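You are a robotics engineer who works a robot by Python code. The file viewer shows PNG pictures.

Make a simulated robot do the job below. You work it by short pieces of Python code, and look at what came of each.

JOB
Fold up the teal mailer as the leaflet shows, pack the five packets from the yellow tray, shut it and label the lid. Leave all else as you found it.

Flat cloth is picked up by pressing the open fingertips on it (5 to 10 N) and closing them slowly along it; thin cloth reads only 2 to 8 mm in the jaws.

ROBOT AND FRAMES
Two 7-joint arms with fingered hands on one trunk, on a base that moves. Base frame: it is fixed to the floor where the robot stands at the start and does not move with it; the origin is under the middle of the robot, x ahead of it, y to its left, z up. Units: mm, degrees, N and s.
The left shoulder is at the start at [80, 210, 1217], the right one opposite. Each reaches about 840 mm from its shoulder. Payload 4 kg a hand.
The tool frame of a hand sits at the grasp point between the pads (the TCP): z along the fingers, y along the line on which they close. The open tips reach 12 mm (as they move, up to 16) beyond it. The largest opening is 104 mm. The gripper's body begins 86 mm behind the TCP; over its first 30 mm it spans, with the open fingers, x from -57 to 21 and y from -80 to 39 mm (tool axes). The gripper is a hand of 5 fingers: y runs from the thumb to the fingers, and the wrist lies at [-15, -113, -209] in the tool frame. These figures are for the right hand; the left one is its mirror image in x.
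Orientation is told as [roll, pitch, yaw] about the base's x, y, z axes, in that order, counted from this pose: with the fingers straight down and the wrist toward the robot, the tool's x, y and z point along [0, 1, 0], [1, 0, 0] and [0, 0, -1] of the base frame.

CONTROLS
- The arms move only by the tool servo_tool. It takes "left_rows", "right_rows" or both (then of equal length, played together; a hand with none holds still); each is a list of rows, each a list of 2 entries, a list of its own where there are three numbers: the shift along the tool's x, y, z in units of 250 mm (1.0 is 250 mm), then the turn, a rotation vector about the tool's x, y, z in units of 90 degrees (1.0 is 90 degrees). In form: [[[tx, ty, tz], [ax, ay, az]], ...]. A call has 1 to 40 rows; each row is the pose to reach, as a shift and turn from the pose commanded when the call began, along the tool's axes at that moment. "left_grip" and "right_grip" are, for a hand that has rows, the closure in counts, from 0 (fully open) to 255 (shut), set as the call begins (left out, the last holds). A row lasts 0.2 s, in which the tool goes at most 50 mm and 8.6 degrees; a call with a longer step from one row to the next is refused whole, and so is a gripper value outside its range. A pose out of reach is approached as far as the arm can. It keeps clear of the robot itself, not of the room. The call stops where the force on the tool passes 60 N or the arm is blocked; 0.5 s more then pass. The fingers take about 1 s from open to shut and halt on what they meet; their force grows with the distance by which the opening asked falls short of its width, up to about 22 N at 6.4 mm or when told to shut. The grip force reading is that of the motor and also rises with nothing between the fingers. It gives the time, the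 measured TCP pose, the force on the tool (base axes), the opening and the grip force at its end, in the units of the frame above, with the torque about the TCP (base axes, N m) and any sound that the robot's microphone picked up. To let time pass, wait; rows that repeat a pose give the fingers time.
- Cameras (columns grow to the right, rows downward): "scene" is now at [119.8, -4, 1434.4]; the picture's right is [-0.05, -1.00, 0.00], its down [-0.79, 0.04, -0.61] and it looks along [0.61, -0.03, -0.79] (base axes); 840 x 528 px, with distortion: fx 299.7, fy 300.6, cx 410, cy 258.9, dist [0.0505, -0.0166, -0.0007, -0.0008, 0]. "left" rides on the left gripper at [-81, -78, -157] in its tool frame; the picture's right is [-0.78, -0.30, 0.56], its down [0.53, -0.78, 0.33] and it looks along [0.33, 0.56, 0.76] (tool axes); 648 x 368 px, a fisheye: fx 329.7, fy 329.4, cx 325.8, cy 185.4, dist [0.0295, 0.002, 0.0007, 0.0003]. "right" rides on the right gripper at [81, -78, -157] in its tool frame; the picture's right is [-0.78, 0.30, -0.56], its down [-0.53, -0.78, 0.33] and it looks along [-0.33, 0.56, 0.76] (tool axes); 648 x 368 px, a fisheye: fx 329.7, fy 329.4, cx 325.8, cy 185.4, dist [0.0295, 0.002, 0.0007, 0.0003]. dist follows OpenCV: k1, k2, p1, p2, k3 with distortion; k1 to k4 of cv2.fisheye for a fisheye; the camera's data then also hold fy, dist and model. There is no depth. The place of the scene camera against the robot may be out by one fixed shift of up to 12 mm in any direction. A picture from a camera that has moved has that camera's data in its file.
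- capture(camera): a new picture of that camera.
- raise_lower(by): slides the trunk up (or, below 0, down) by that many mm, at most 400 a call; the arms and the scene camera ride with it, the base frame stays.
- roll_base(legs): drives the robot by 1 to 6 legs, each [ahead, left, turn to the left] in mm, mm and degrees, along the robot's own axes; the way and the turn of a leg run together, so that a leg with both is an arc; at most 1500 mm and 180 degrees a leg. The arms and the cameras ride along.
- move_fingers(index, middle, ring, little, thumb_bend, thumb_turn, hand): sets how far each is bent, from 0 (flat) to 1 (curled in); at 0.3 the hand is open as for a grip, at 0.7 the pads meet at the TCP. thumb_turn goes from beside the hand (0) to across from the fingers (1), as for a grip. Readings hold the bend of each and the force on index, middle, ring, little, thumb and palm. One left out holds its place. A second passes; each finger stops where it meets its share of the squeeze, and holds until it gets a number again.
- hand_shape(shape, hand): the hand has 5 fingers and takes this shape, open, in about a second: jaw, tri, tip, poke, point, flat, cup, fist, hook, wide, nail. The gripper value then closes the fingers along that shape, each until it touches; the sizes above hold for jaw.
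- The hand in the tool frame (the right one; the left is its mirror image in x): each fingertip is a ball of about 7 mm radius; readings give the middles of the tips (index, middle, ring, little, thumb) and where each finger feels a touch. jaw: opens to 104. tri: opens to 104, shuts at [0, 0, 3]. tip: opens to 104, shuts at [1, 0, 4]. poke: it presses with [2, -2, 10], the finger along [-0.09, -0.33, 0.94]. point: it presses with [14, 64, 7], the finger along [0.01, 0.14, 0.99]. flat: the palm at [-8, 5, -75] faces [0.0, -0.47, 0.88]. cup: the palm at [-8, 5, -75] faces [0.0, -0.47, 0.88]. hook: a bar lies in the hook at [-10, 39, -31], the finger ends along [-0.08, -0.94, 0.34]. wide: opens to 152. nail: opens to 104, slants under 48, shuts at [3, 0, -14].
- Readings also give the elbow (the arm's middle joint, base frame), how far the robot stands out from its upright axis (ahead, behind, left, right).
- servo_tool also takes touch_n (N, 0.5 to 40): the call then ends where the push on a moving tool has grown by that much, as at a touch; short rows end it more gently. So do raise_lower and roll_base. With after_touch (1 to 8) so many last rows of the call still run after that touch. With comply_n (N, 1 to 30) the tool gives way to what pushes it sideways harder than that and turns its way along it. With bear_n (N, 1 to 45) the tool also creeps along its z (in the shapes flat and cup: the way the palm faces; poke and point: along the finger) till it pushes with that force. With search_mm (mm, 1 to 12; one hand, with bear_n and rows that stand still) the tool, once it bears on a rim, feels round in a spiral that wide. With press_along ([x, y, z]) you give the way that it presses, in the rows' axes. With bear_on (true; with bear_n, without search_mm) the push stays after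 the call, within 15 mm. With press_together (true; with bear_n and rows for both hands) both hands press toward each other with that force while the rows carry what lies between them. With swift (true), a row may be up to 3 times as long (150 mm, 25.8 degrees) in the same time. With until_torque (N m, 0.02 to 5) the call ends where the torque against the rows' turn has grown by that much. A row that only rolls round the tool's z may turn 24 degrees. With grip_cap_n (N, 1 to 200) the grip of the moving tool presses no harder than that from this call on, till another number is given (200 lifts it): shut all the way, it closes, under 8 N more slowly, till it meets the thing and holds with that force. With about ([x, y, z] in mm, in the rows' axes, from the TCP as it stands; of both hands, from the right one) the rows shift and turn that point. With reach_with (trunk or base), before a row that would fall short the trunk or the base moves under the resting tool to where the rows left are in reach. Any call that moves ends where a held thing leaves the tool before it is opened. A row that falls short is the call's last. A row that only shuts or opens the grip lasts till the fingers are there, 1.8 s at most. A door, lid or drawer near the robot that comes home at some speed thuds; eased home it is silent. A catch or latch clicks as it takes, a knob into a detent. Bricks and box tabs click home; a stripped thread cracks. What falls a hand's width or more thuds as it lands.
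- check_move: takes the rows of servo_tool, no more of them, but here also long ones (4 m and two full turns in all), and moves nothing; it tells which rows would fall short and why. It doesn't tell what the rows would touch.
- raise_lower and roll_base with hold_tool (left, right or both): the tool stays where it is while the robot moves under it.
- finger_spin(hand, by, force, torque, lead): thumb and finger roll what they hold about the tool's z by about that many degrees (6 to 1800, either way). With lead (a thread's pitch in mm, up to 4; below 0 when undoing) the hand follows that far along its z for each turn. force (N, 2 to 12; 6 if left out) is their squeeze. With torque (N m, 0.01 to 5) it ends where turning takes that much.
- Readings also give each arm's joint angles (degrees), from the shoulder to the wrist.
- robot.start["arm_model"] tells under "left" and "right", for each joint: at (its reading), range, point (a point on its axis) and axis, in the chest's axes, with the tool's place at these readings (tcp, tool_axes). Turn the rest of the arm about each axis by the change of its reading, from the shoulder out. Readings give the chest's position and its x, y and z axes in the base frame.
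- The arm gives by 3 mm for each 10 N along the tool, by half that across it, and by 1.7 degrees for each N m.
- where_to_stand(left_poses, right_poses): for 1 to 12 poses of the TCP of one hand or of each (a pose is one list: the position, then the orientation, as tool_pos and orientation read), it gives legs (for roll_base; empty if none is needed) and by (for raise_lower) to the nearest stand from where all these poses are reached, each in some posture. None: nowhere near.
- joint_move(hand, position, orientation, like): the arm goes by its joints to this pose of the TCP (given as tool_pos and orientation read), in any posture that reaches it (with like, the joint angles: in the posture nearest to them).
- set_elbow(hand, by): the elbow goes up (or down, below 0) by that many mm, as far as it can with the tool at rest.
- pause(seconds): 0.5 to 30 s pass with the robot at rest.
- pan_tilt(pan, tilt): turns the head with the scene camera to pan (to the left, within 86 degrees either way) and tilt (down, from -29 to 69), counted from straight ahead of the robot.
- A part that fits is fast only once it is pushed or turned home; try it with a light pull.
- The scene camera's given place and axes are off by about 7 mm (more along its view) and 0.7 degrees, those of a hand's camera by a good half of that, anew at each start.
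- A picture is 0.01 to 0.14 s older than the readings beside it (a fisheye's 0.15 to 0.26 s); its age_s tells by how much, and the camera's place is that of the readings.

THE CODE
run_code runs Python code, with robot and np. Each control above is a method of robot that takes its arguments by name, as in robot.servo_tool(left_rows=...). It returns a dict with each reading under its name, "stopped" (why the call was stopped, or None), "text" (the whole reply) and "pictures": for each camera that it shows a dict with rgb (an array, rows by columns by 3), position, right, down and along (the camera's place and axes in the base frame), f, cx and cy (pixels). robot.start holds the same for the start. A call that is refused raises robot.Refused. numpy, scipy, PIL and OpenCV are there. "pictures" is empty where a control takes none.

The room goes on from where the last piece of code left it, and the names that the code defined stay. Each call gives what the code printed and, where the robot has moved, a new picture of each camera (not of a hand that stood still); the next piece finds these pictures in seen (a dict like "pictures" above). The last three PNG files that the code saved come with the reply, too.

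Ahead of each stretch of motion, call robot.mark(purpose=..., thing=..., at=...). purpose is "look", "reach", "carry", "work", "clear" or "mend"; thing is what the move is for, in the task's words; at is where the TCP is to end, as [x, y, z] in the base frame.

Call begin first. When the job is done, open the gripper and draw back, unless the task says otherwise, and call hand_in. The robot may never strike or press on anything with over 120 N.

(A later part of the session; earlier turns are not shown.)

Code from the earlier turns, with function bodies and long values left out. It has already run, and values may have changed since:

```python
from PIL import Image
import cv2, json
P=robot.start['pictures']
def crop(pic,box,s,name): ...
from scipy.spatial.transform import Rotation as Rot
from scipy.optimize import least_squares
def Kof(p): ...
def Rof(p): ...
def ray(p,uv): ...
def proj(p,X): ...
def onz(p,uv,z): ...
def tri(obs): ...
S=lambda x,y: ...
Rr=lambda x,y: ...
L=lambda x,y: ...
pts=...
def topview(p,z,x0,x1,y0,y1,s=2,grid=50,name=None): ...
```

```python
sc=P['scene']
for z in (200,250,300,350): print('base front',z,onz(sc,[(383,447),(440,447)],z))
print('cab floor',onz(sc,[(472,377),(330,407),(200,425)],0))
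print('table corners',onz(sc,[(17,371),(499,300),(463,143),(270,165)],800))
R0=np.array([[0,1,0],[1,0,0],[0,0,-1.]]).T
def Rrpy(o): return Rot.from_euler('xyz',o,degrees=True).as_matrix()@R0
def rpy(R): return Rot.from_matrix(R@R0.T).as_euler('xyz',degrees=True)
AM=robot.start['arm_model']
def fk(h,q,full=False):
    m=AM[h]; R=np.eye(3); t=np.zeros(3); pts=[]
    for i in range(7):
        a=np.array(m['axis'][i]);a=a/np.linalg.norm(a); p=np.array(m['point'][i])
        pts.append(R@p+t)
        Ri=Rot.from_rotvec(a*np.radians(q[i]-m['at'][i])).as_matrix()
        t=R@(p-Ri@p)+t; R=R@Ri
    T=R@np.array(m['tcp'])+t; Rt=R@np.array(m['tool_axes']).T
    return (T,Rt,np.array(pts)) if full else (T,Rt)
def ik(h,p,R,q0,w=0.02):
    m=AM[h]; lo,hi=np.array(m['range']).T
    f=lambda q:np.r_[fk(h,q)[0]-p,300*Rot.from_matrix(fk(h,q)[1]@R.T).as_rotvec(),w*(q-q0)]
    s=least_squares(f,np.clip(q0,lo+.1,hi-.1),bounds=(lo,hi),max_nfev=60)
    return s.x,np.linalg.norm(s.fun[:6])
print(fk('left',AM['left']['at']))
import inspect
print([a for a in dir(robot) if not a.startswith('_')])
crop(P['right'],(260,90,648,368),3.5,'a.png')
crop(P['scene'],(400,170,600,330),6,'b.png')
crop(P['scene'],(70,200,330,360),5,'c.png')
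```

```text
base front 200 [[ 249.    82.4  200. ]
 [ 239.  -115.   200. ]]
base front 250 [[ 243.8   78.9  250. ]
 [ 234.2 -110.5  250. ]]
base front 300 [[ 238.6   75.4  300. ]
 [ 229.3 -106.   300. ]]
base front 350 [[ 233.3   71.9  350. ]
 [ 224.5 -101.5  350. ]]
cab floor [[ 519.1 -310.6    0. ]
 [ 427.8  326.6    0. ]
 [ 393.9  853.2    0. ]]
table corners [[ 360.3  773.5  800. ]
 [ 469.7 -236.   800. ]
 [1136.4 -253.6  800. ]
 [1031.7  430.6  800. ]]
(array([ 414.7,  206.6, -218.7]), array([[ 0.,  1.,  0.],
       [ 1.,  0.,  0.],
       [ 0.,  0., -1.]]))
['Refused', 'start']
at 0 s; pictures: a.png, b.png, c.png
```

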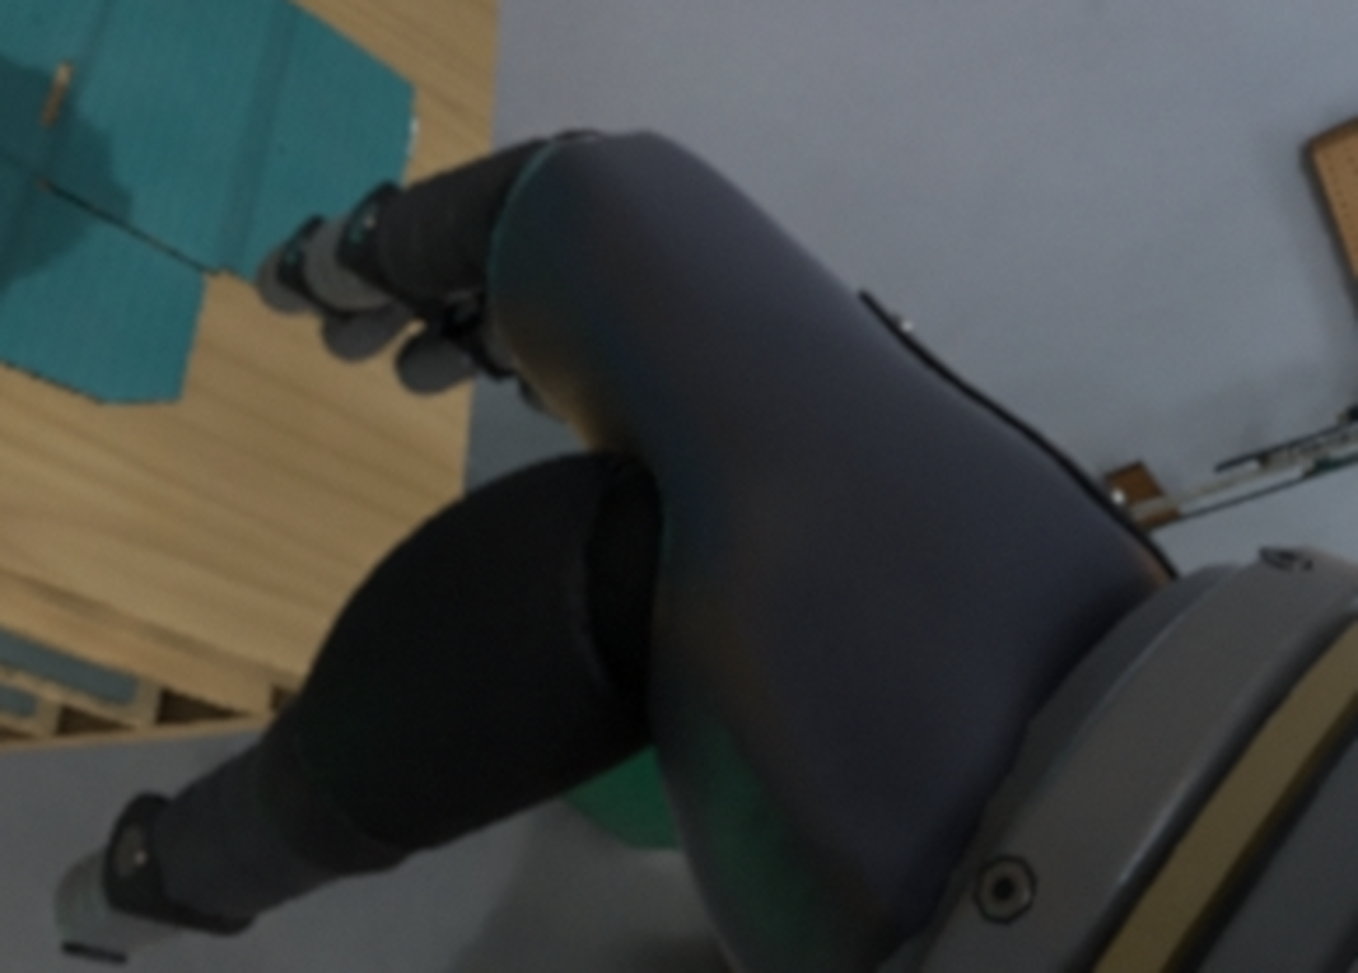

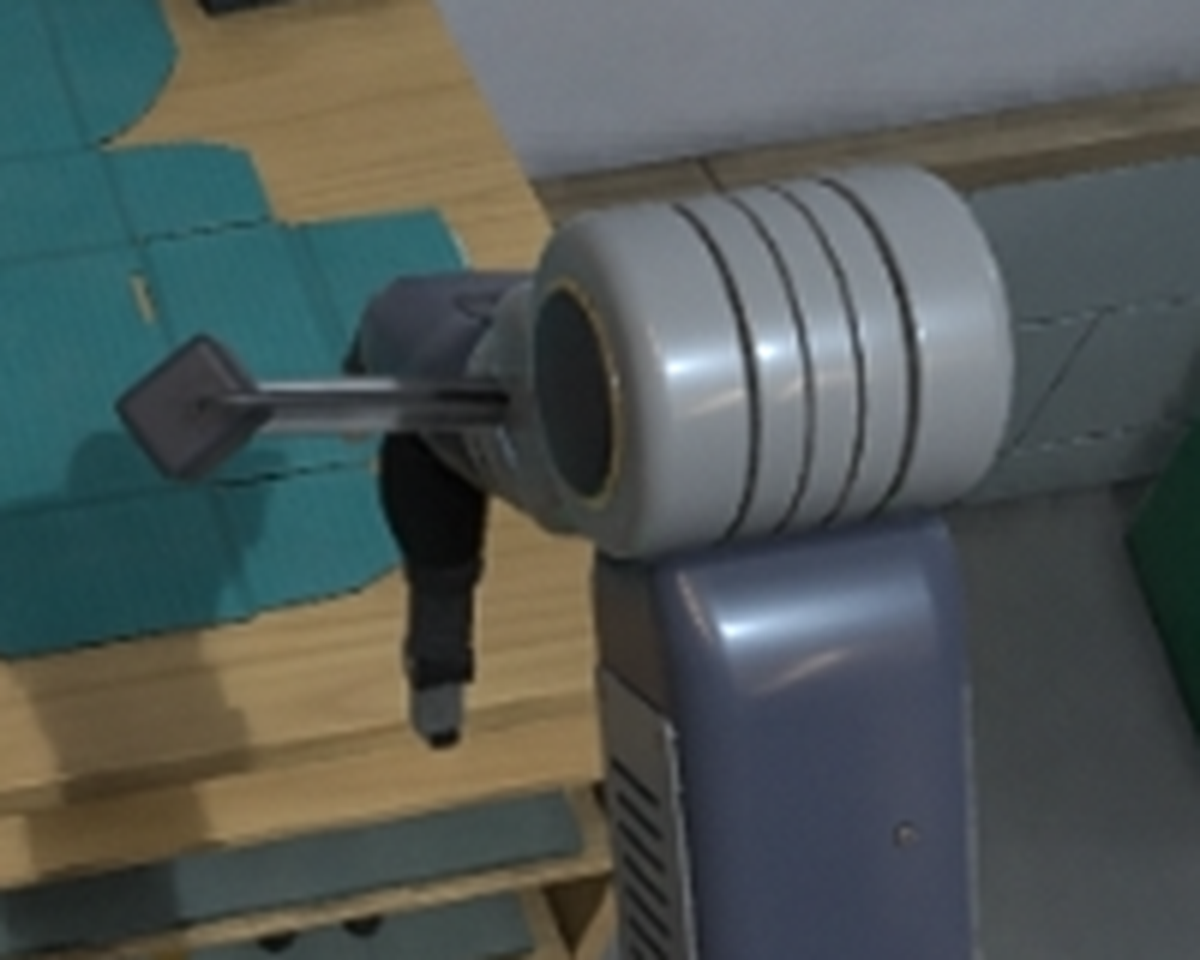

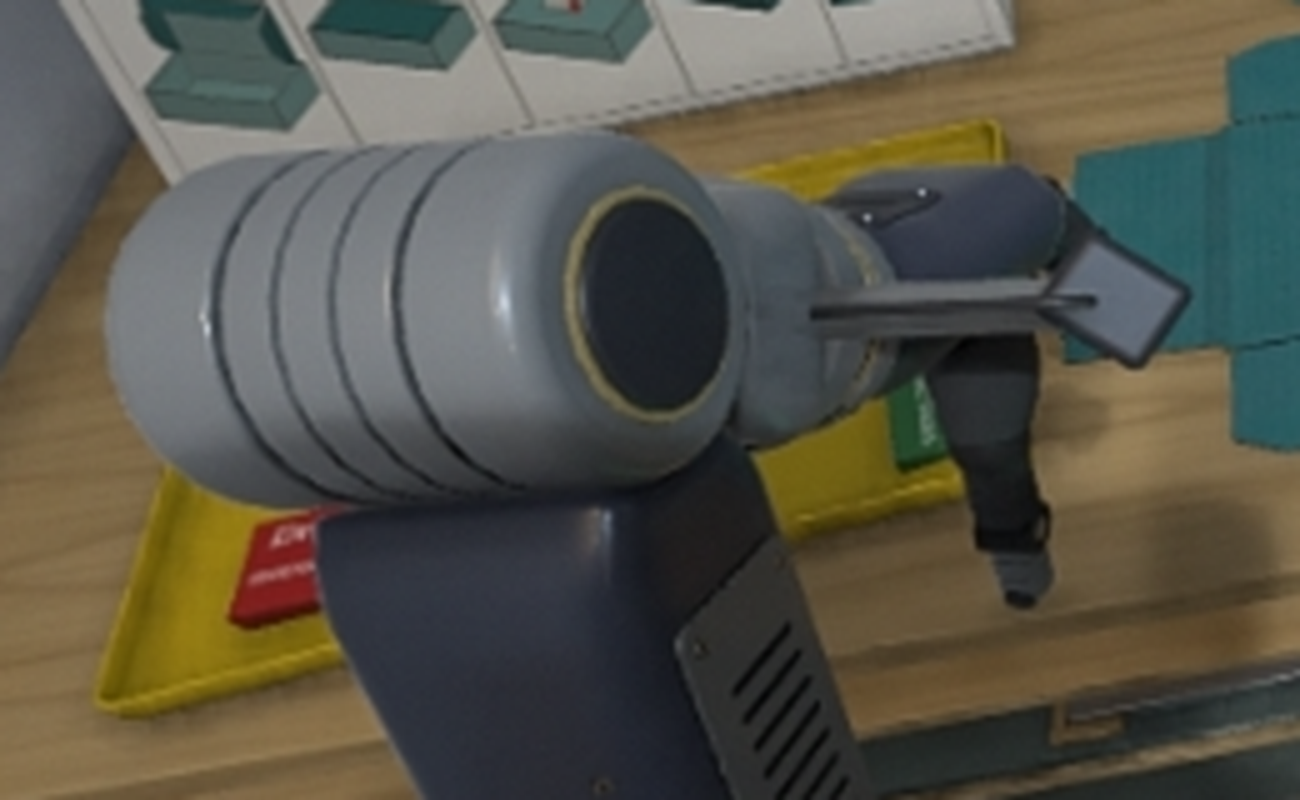

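```python
def Rh(yaw=0,tilt=0,roll=0):
    # yaw about z; tilt>0: fingers swing toward tool +y (wrist goes down/back); roll about horizontal y-of-tool direction
    return Rot.from_euler('z',yaw,degrees=True).as_matrix()@Rot.from_euler('x',roll,degrees=True).as_matrix()@Rot.from_euler('y',-tilt,degrees=True).as_matrix()@R0
cand={'right':[((-165,-60,10),Rh(0,25)),((-40,-60,70),Rh(0,10)),((0,-290,10),Rh(90,25)),((0,-90,40),Rh(90,0)),((120,-200,10),Rh(90,25)),((390,-50,10),Rh(0,-15)),((60,-60,120),Rh(0,0)),((230,-275,80),Rh(0,45)),((0,0,80),Rh(0,45)),((0,-60,10),Rh(45,0))],
'left':[((0,70,10),Rh(-45,0)),((0,290,10),Rh(-90,25)),((0,90,40),Rh(-90,0)),((-80,600,20),Rh(0,0)),((-80,600,20),Rh(-90,0)),((50,350,20),Rh(0,0)),((0,0,30),Rh(0,0))]}
for D in (520,560,600):
  for H in (417,480,540):
    out=[]
    for h in cand:
        for p,R in cand[h]:
            q,e=ik(h,np.array(p)+[D,0,-H],R,np.array(AM[h]['at']))
            lo,hi=np.array(AM[h]['range']).T
            out.append('%d%s'%(min(np.min(q-lo),np.min(hi-q)),'' if e<2 else '!%d'%e))
    print(D,H,out)
```

```text
520 417 ['36', '41', '7', '13', '0!48', '0!177', '31', '48', '56', '41', '41', '7', '15', '35', '0!45', '45', '39']
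520 480 ['43', '49', '0!20', '22', '0!70', '0!194', '41', '32', '68', '51', '52', '0!20', '24', '43', '0!61', '56', '50']
520 540 ['46', '59', '0!46', '31', '0!94', '0!215', '51', '2', '59', '59', '59', '0!46', '33', '28', '0!80', '52', '60']
560 417 ['39', '45', '0!20', '17', '0!75', '0!211', '35', '33', '62', '43', '43', '0!21', '19', '40', '0!64', '49', '42']
560 480 ['47', '56', '0!43', '27', '0!96', '0!228', '45', '9', '69', '53', '53', '0!43', '28', '34', '0!79', '53', '53']
560 540 ['50', '66', '0!68', '23', '0!120', '0!248', '55', '0!28', '55', '48', '48', '0!69', '23', '15', '0!98', '40', '52']
600 417 ['43', '48', '0!46', '23', '0!104', '0!244', '40', '7', '69', '46', '46', '0!46', '24', '35', '0!83', '50', '46']
600 480 ['53', '59', '0!67', '17', '0!124', '0!261', '50', '0!26', '62', '48', '48', '0!68', '17', '21', '0!98', '40', '53']
600 540 ['56', '69', '0!91', '0!9', '0!146', '0!281', '45', '0!58', '47', '33', '34', '0!92', '0!9', '0!7', '0!117', '23', '40']
at 0 s; pictures: none, as the robot has not moved
```

```python
crop(P['scene'],(560,150,840,528),3,'a.png')
for z in (0,400,800): print(z,onz(sc,[(637,418),(838,385),(700,440),(600,298),(680,305),(752,320)],z))
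a=np.radians(8.5); U=np.array([np.cos(a),np.sin(a),0]);V=np.array([-np.sin(a),np.cos(a),0]); C0=np.array([698,37,800.])
toB0=lambda X:np.c_[(X-C0)@U,(X-C0)@V,(X-C0)[:,2]]
print('tray rim',toB0(onz(sc,[(269.5,224),(89,340)],820)),toB0(onz(P['left'],[(326,240),(318,256),(290,185)],820)))
print('table front',toB0(onz(P['left'],[L(720,920),L(1440,245)],800)),toB0(onz(P['right'],[Rr(0,447),Rr(830,805)],800)))
print('table right',toB0(onz(P['right'],[Rr(1412,215),Rr(1378,780)],800)))
print('block',toB0(onz(P['right'],[Rr(1402,208),Rr(1248,108)],800)))
```

```text
0 [[  328.   -971.5     0. ]
 [  412.6 -1932.1     0. ]
 [  240.9 -1181.7     0. ]
 [  898.7 -1071.3     0. ]
 [  839.1 -1463.9    -0. ]
 [  739.5 -1769.8     0. ]]
400 [[  269.9  -701.7   400. ]
 [  331.  -1394.4   400. ]
 [  207.1  -853.3   400. ]
 [  681.5  -773.7   400. ]
 [  638.5 -1056.8   400. ]
 [  566.7 -1277.4   400. ]]
800 [[ 211.9 -431.9  800. ]
 [ 249.3 -856.7  800. ]
 [ 173.3 -524.9  800. ]
 [ 464.3 -476.   800. ]
 [ 437.9 -649.7  800. ]
 [ 393.9 -785.   800. ]]
tray rim [[  79.8  312.8   20. ]
 [-193.9  645.7   20. ]] [[-143.1  286.1   20. ]
 [-153.8  306.    20. ]
 [ -33.7  296.3   20. ]]
table front [[-215.8  168.3    0. ]
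 [-216.3 -136.8    0. ]] [[-218.6  162.7    0. ]
 [-206.  -116.1    0. ]]
table right [[ 277.7 -333.9    0. ]
 [-107.1 -336.4    0. ]]
block [[ 276.7 -325.3    0. ]
 [ 260.6 -205.     0. ]]
at 0 s; pictures: a.png
```

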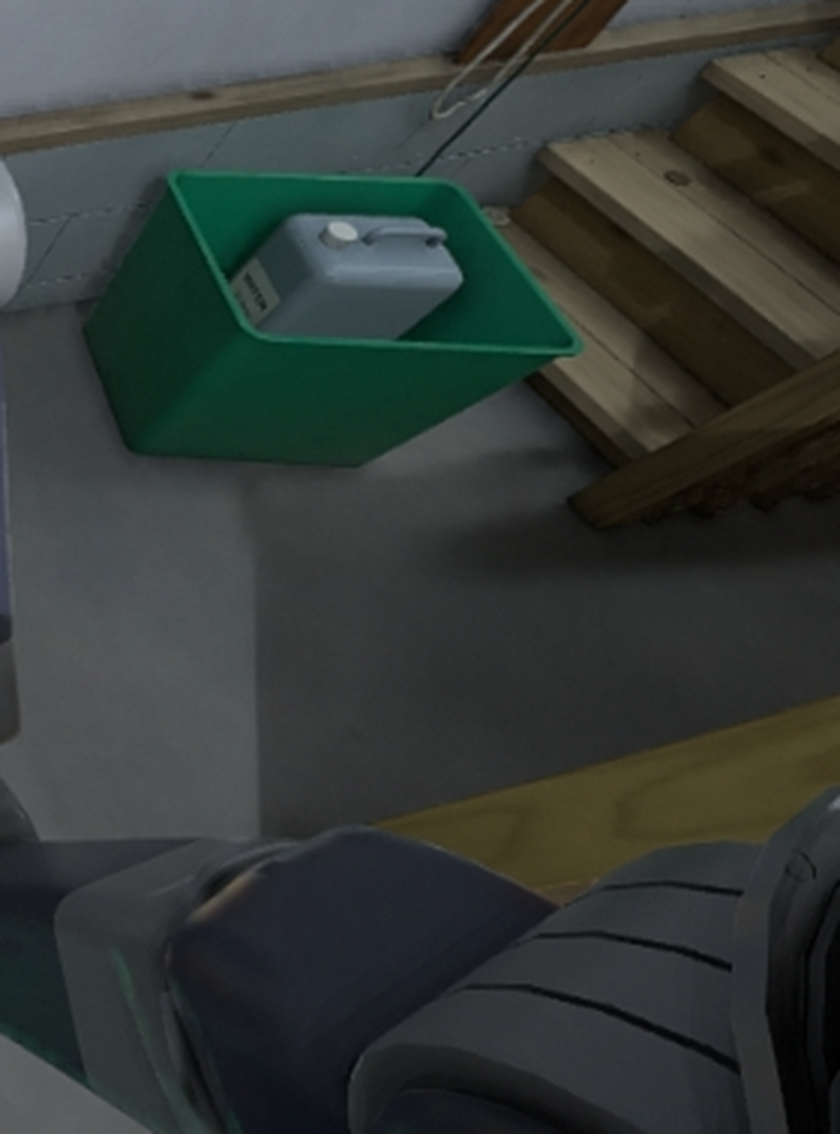

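```python
from scipy.interpolate import PchipInterpolator
ST={'r':robot.start}
def upd(r): ST['r']=r; return r
def cur(h):
    r=ST['r']; return np.array(r[h+'_tool_pos'],float),Rrpy(r[h+'_orientation'])
class Frame:
    def __init__(s,o,yaw): s.o=np.array(o,float); s.yaw=yaw; s.R=Rot.from_euler('z',yaw,degrees=True).as_matrix()
    def w(s,p): return s.o+np.array(p,float)@s.R.T
    def l(s,X): return (np.array(X,float)-s.o)@s.R
    def pose(s,p,yaw=0,tilt=0,roll=0): return s.w(p),s.R@Rh(yaw,tilt,roll)
    def at(s,p,off,yaw=0,tilt=0,roll=0):
        R=s.R@Rh(yaw,tilt,roll); return s.w(p)-R@np.array(off,float),R
B=Frame([698,37,800],8.5)
def ang(Ra,Rb): return np.degrees(Rot.from_matrix(Ra.T@Rb).magnitude())
def curve(start,wps,v,w):
    W=[start]+list(wps); t=[0]
    for a,b in zip(W[:-1],W[1:]): t.append(t[-1]+max(np.linalg.norm(a[0]-b[0])/v,ang(a[1],b[1])/w,1e-3))
    Q=[Rot.from_matrix(x[1]).as_quat() for x in W]
    for i in range(1,len(Q)):
        if Q[i]@Q[i-1]<0: Q[i]=-Q[i]
    f=PchipInterpolator(t,np.c_[np.array([x[0] for x in W]),np.array(Q)])
    return f,t[-1]
def sample(f,T,n,ease=True):
    s=np.arange(1,n+1)/n
    if ease and n>3:
        wts=np.ones(n); wts[0]=.6; wts[-1]=.5; s=np.cumsum(wts)/wts.sum()
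    return [(x[:3],Rot.from_quat(x[3:]).as_matrix()) for x in f(s*T)]
def torows(start,poses):
    p0,Q0=start
    return [[(Q0.T@(p-p0)/250).tolist(),(Rot.from_matrix(Q0.T@R).as_rotvec()/(np.pi/2)).tolist()] for p,R in poses]
def okstep(start,poses):
    W=[start]+poses
    return all(np.linalg.norm(a[0]-b[0])<49 and ang(a[1],b[1])<8.4 for a,b in zip(W[:-1],W[1:]))
def plan(left=None,right=None,v=38,w=7,n=None,ease=True):
    H={h:x for h,x in (('left',left),('right',right)) if x is not None}
    cs={h:curve(cur(h),x,v,w) for h,x in H.items()}
    n=n or max(1,int(np.ceil(max(c[1] for c in cs.values()))))
    while True:
        ps={h:sample(*cs[h],n,ease) for h in H}
        if all(okstep(cur(h),ps[h]) for h in H): return ps
        n+=1
def show(r=None,hands=('left','right')):
    r=r or ST['r']; print('t',r.get('time_s'),'stopped:',r.get('stopped'))
    for h in hands:
        p,R=cur(h); tips=B.l(p+np.array(r[h+'_fingertips'])@R.T)
        print(h,'B',B.l(p),'rpyB',rpy(B.R.T@R),'F',np.array(r[h+'_force'])@B.R,'gap',r[h+'_finger_gap'],'ff',r[h+'_finger forces'])
        print('   idx',tips[0],'mid',tips[1],'thumb',tips[4],'q',np.round(r[h+'_joint angles']))
    for l in r['text'].split('\n'):
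        if any(k in l.lower() for k in('sound','click','thud','heard','short','touch','crack')): print('  >>',l)
def chk(left=None,right=None,**k):
    ps=plan(left,right,**k); st=max(1,int(np.ceil(len(list(ps.values())[0])/40)))
    r=robot.check_move(**{h+'_rows':torows(cur(h),x[::-1][::st][::-1]) for h,x in ps.items()}); print(len(list(ps.values())[0]),'rows:',r['text'][:900]); return r
def go(left=None,right=None,v=38,w=7,n=None,ease=True,hold=0,quiet=False,**k):
    ps=plan(left,right,v,w,n,ease); ps={h:x+[x[-1]]*hold for h,x in ps.items()}
    N=len(list(ps.values())[0]); m=int(np.ceil(N/40)); sz=int(np.ceil(N/m))
    for i in range(0,N,sz):
        r=upd(robot.servo_tool(**{h+'_rows':torows(cur(h),x[i:i+sz]) for h,x in ps.items()},**k))
        if r['stopped']: break
    if not quiet: show(r,list(ps))
    return r
def mark(purpose,thing,at): robot.mark(purpose=purpose,thing=thing,at=[float(round(x,1)) for x in at])
tgt=B.w([-620,-65,0])[:2]-np.array([1.8,-0.2])
a=np.radians(-4.3); leg=[tgt[0]*np.cos(a)-tgt[1]*np.sin(a),tgt[0]*np.sin(a)+tgt[1]*np.cos(a),8.4]
print(leg)
mark('reach','teal mailer',B.w([0,60,10]))
r=upd(robot.roll_base(legs=[[float(x) for x in leg]]))
print(r['text'])
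```

```text
[np.float64(83.45500553225693), np.float64(-125.33802588807649), 8.4]
time_s: 2.0
left_tool_pos: [474.1, 148.3, 995.3]
left_orientation: [0.0, 0.1, 8.6]
left_force: [0.2, 0.5, 0.1]
left_torque: [0.0, -0.01, 0.02]
left_finger_gap: 103.4
left_grasp_force: 0.1
left_shape: jaw
left_bend: [0.3, 0.3, 0.3, 0.3, 0.3, 0.97]
left_finger forces: [0.0, 0.1, 0.0, 0.1, 0.0, 0.0]
left_fingertips: [[-6.0, 58.6, 2.9], [10.8, 59.3, 4.4], [28.7, 60.4, -0.3], [42.5, 57.3, -19.2], [-0.4, -59.2, 2.0]]
left_joint angles: [1.8, 23.0, 1.4, 128.7, 1.6, -114.7, -2.1]
left_elbow: [236.7, 118.3, 933.2]
right_tool_pos: [569.0, -173.4, 971.6]
right_orientation: [0.0, 0.1, 8.6]
right_force: [-0.1, -0.3, 0.3]
right_torque: [0.0, 0.02, 0.03]
right_finger_gap: 103.3
right_grasp_force: 0.1
right_shape: jaw
right_bend: [0.3, 0.3, 0.3, 0.3, 0.3, 0.97]
right_finger forces: [0.1, 0.0, 0.0, 0.0, 0.0, 0.0]
right_fingertips: [[5.8, 57.0, 3.4], [-11.3, 59.6, 4.1], [-28.1, 59.5, -0.6], [-42.7, 57.3, -18.0], [-0.3, -60.1, 1.6]]
right_joint angles: [-20.5, 24.6, 6.6, 116.8, -11.2, -104.6, 7.2]
right_elbow: [294.4, -259.5, 935.4]
trunk travel left (down, up): [-592.0, 248.0]
robot x, y, heading: [91.2, -115.5, 8.8]
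stands out: [540.0, 270.0, 277.0, 293.0]
chest position: [93.4, -118.8, 1216.5]
chest axes: [[0.9887, 0.1498, -0.002], [-0.1498, 0.9887, -0.0002], [0.002, 0.0005, 1.0]]
head pan, tilt: [-2.9, 52.5]
at 2 s; pictures: scene, right, left
```

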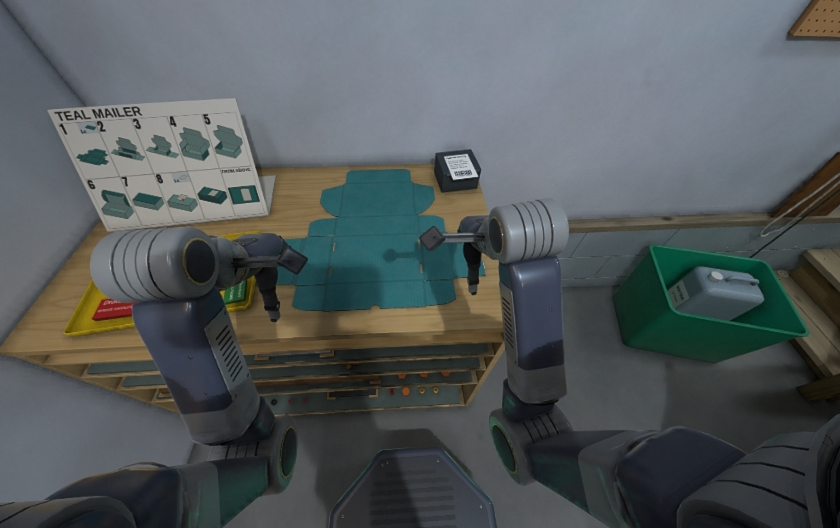

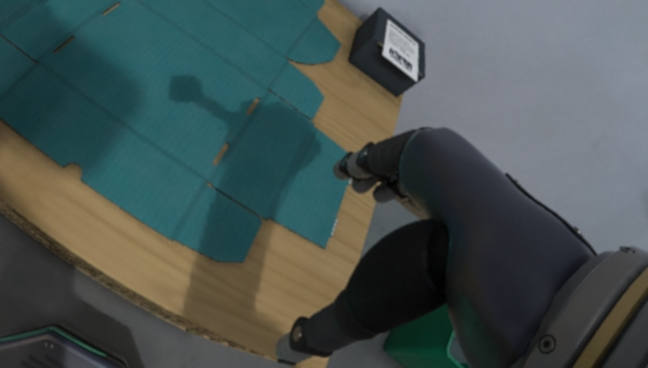

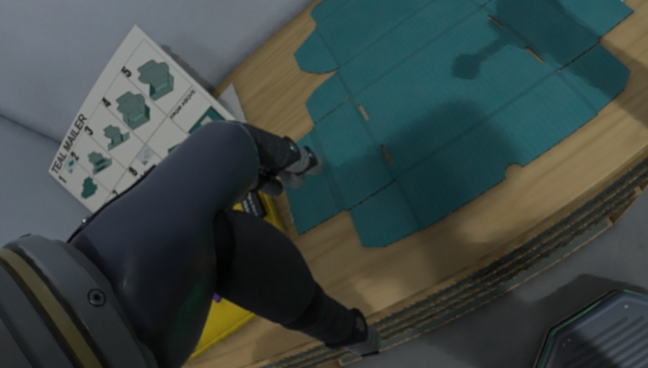

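```python
P1={k:dict(v) for k,v in seen.items()}
def topB(p,z,u0,u1,v0,v1,s=2,grid=50,name=None,F=None,gain=1.4):
    F=F or B
    xs=np.arange(u1,u0,-1/s); ys=np.arange(v1,v0,-1/s)
    X,Y=np.meshgrid(xs,ys,indexing='ij')
    uv=proj(p,F.w(np.c_[X.ravel(),Y.ravel(),np.full(X.size,z)])).astype(np.float32)
    im=cv2.remap(p['rgb'],uv[:,0].reshape(X.shape),uv[:,1].reshape(X.shape),cv2.INTER_CUBIC)
    im=np.clip(im*gain,0,255).astype(np.uint8).copy()
    if grid:
        for x in range(int(np.ceil(u0/grid))*grid,int(u1),grid):
            r=int((u1-x)*s); cv2.putText(im,str(x),(2,r+4),0,0.45,(255,255,0),1)
            for y in range(int(np.ceil(v0/grid))*grid,int(v1),grid):
                c=int((v1-y)*s); cv2.drawMarker(im,(c,r),(255,255,0),cv2.MARKER_CROSS,7,1)
        for y in range(int(np.ceil(v0/grid))*grid,int(v1),grid):
            c=int((v1-y)*s); cv2.putText(im,str(y),(c-12,14),0,0.45,(255,255,0),1)
    if name: Image.fromarray(im).save(name)
    return im
for k,n in (('scene','a'),('right','b'),('left','c')): topB(P1[k],2,-320,430,-380,380,1.7,name=n+'.png')
```

```text
at 2 s; pictures: a.png, b.png, c.png
```

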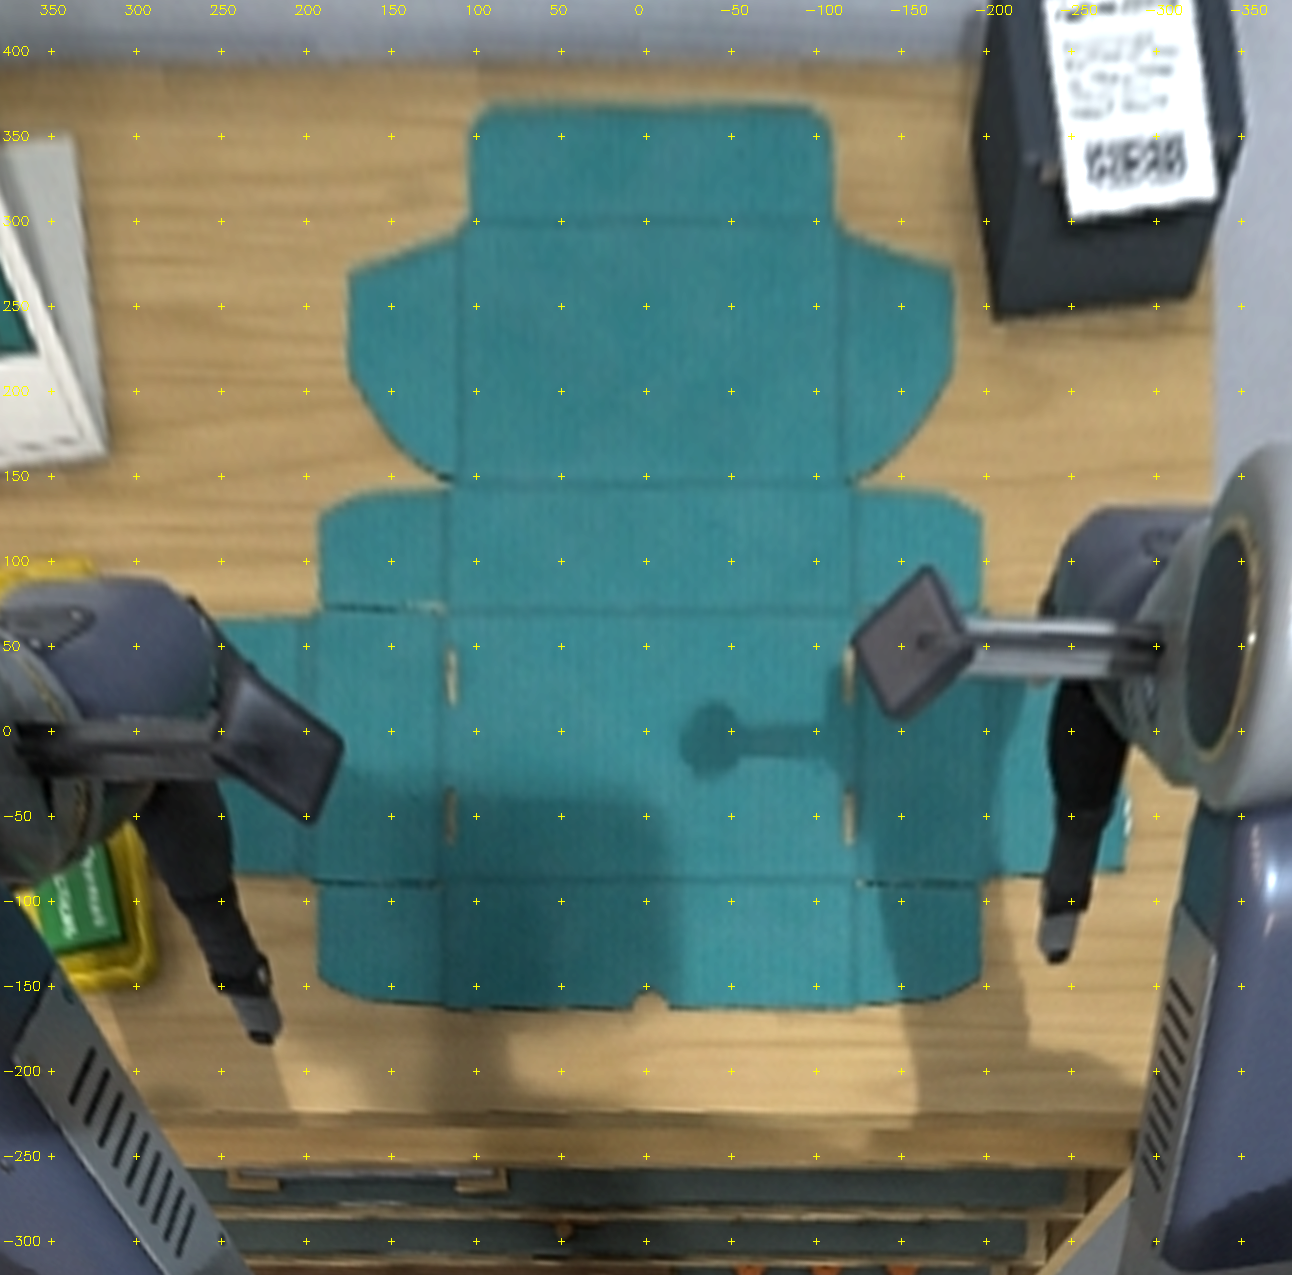

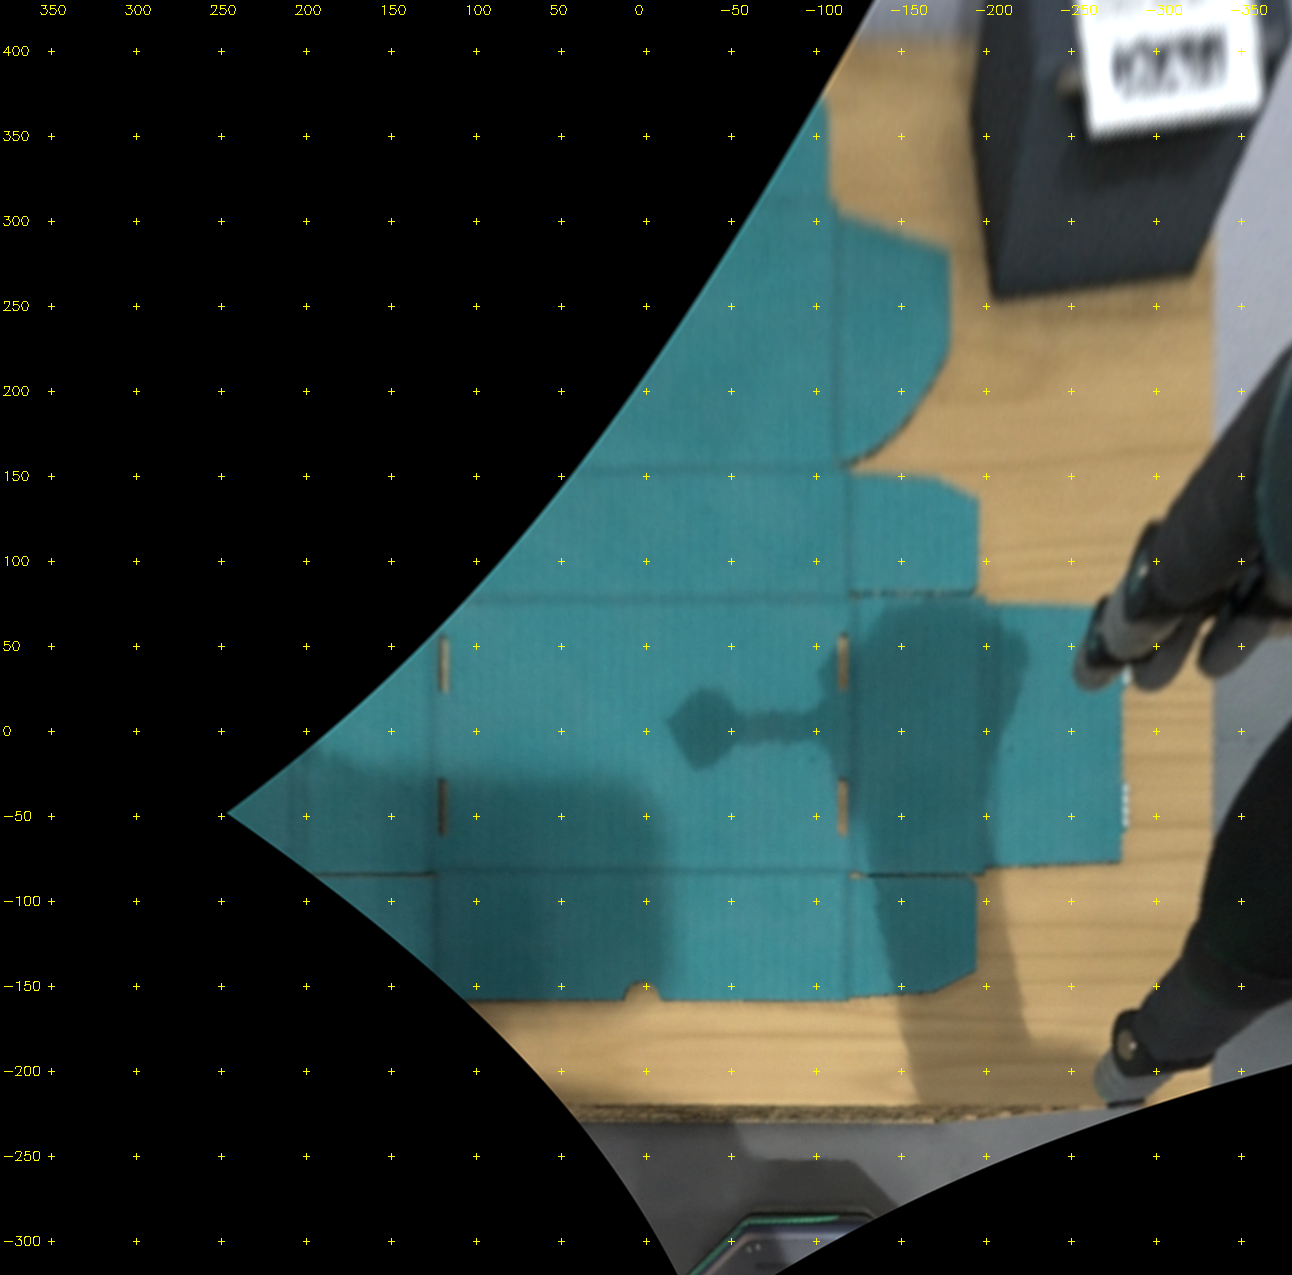

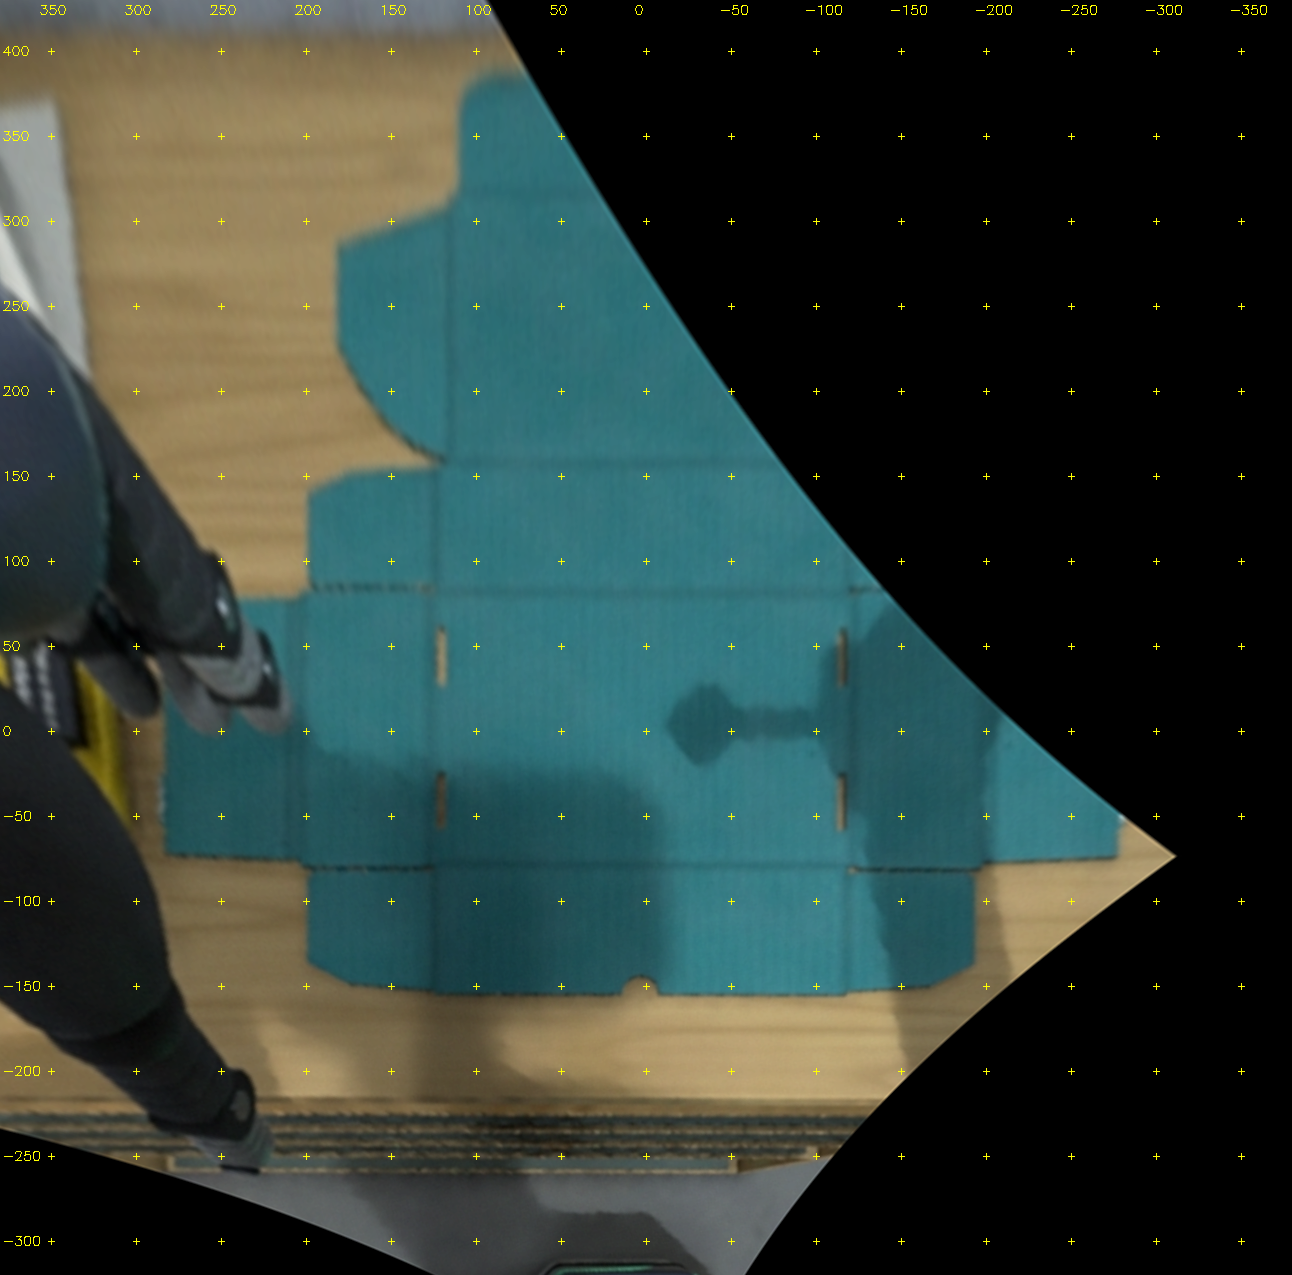

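```python
B=Frame(B.w([0,2.5,0]),8.5); T=Frame(B.o,8.5)   # T stays fixed to the bench
mark('reach','teal mailer',B.w([5,70,13]))
r=upd(robot.hand_shape(shape='nail',hand='right')); print(r['right_fingertips'],r['right_bend'],r['right_finger_gap'])
Lw=[B.pose([-40,90,90],-5),B.pose([5,70,30],-5)]
Rw=[B.pose([-290,-150,60],15,10)]
chk(Lw,Rw)
r=go(Lw,Rw,left_grip=190,right_grip=185)
for h in('left','right'): print(r[h+'_fingertips'],r[h+'_bend'],r[h+'_finger_gap'])
```

```text
[[-0.3, 58.0, 2.5], [-8.8, -2.9, -43.4], [-25.0, -8.7, -50.9], [-35.6, -8.9, -56.0], [-0.3, -60.1, 1.6]] [0.31, 0.9, 0.93, 0.92, 0.3, 0.97] 97.5
8 rows: every row is in reach
left fingertips at the last pose, as now bent (base frame): [[750.0, 106.0, 829.0], [750.0, 123.0, 828.0], [749.0, 140.0, 832.0], [746.0, 155.0, 851.0], [632.0, 105.0, 830.0]]
right fingertips at the last pose, as now bent (base frame): [[484.0, -128.0, 869.0], [424.0, -164.0, 904.0], [426.0, -181.0, 911.0], [429.0, -192.0, 917.0], [378.0, -174.0, 848.0]]
t 6.0 stopped: None
left B [ 5.1 70.3 33.3] rpyB [-0.1  0.2 -4.8] F [-0.3  0.2  0.4] gap 26.3 ff [0.1, 0.0, 0.0, 0.0, 0.0, 0.1]
   idx [22.9 62.9 28.5] mid [26.8 79.6 29.4] thumb [-16.6  72.   30.2] q [ -5.  34.  -2.  69.  -0. -66.   2.]
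right B [-290.5 -147.9   59.8] rpyB [  0.1 -10.   14.9] F [-0.1 -0.4 -0.4] gap 29.0 ff [0.0, 0.0, 0.1, 0.0, 0.0, 0.1]
   idx [-271.8 -141.1   77.7] mid [-300.3 -159.7  105.8] thumb [-314.1 -152.1   70.5] q [-29. -26.  -4. 130. -16. -59.  20.]
[[-5.9, 18.4, 4.7], [11.0, 20.8, 3.8], [26.9, 21.0, 0.4], [43.1, 22.4, -12.3], [-0.2, -21.8, 3.2]] [0.6, 0.6, 0.6, 0.59, 0.6, 1.0] 26.3
[[1.8, 22.6, -14.2], [-8.8, -4.3, -47.5], [-25.2, -6.9, -54.8], [-37.2, -8.7, -61.6], [2.0, -21.7, -14.7]] [0.71, 0.93, 0.95, 0.96, 0.5, 1.0] 29.0
at 6 s; pictures: scene, right, left
```

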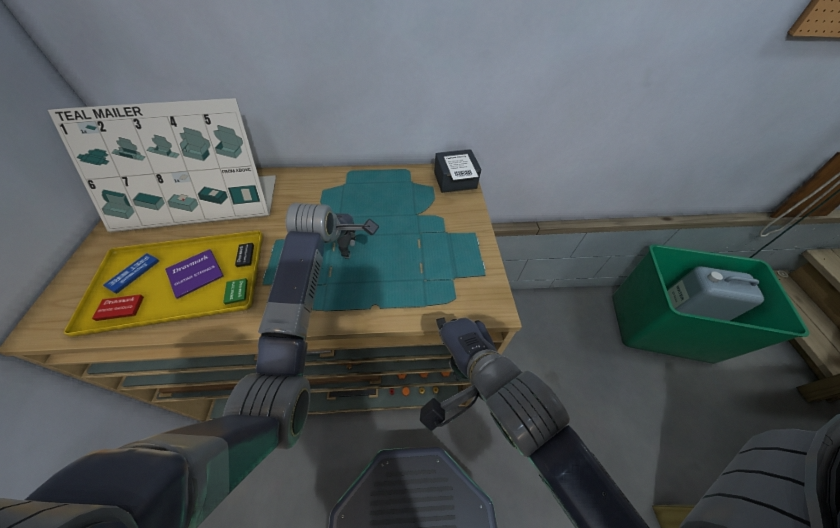

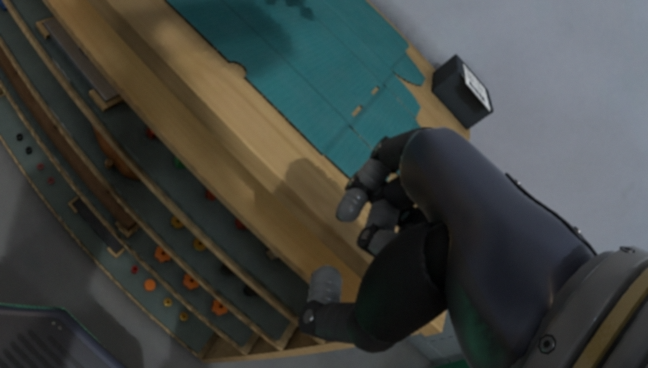

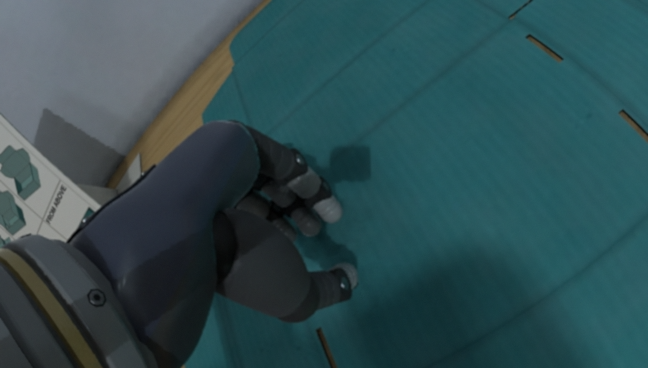

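```python
P2={k:dict(v) for k,v in seen.items()}
def toolview(p,h,x,y0,y1,z0,z1,s=8,name=None,pose=None,tips=None):
    t,R=pose or cur(h)
    ys=np.arange(y0,y1,1/s); zs=np.arange(z0,z1,1/s); Z,Y=np.meshgrid(zs,ys,indexing='ij')
    uv=proj(p,t+np.c_[np.full(Y.size,x),Y.ravel(),Z.ravel()]@R.T).astype(np.float32)
    im=cv2.remap(p['rgb'],uv[:,0].reshape(Y.shape),uv[:,1].reshape(Y.shape),cv2.INTER_CUBIC); im=np.clip(im*2.0,0,255).astype(np.uint8)
    for y in range(int(np.ceil(y0/10))*10,y1,10):
        cv2.putText(im,str(y),(int((y-y0)*s)-8,12),0,0.4,(255,255,0),1)
        for z in range(int(np.ceil(z0/10))*10,z1,10):
            cv2.drawMarker(im,(int((y-y0)*s),int((z-z0)*s)),(255,255,0),cv2.MARKER_CROSS,5,1); cv2.putText(im,str(z),(2,int((z-z0)*s)+4),0,0.4,(255,255,0),1)
    for q in (tips if tips is not None else ST['r'][h+'_fingertips']): cv2.circle(im,(int((q[1]-y0)*s),int((q[2]-z0)*s)),int(7*s),(255,0,0),1)
    if name: Image.fromarray(im).save(name)
toolview(P2['right'],'right',2,-80,80,-90,30,8,'a.png')
im=np.clip(P2['right']['rgb']*2.0,0,255).astype(np.uint8)
crop(im,(270,130,450,368),5,'b.png')
crop(P2['scene'],(55,220,295,345),6,'c.png')
```

```text
at 6 s; pictures: a.png, b.png, c.png
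```

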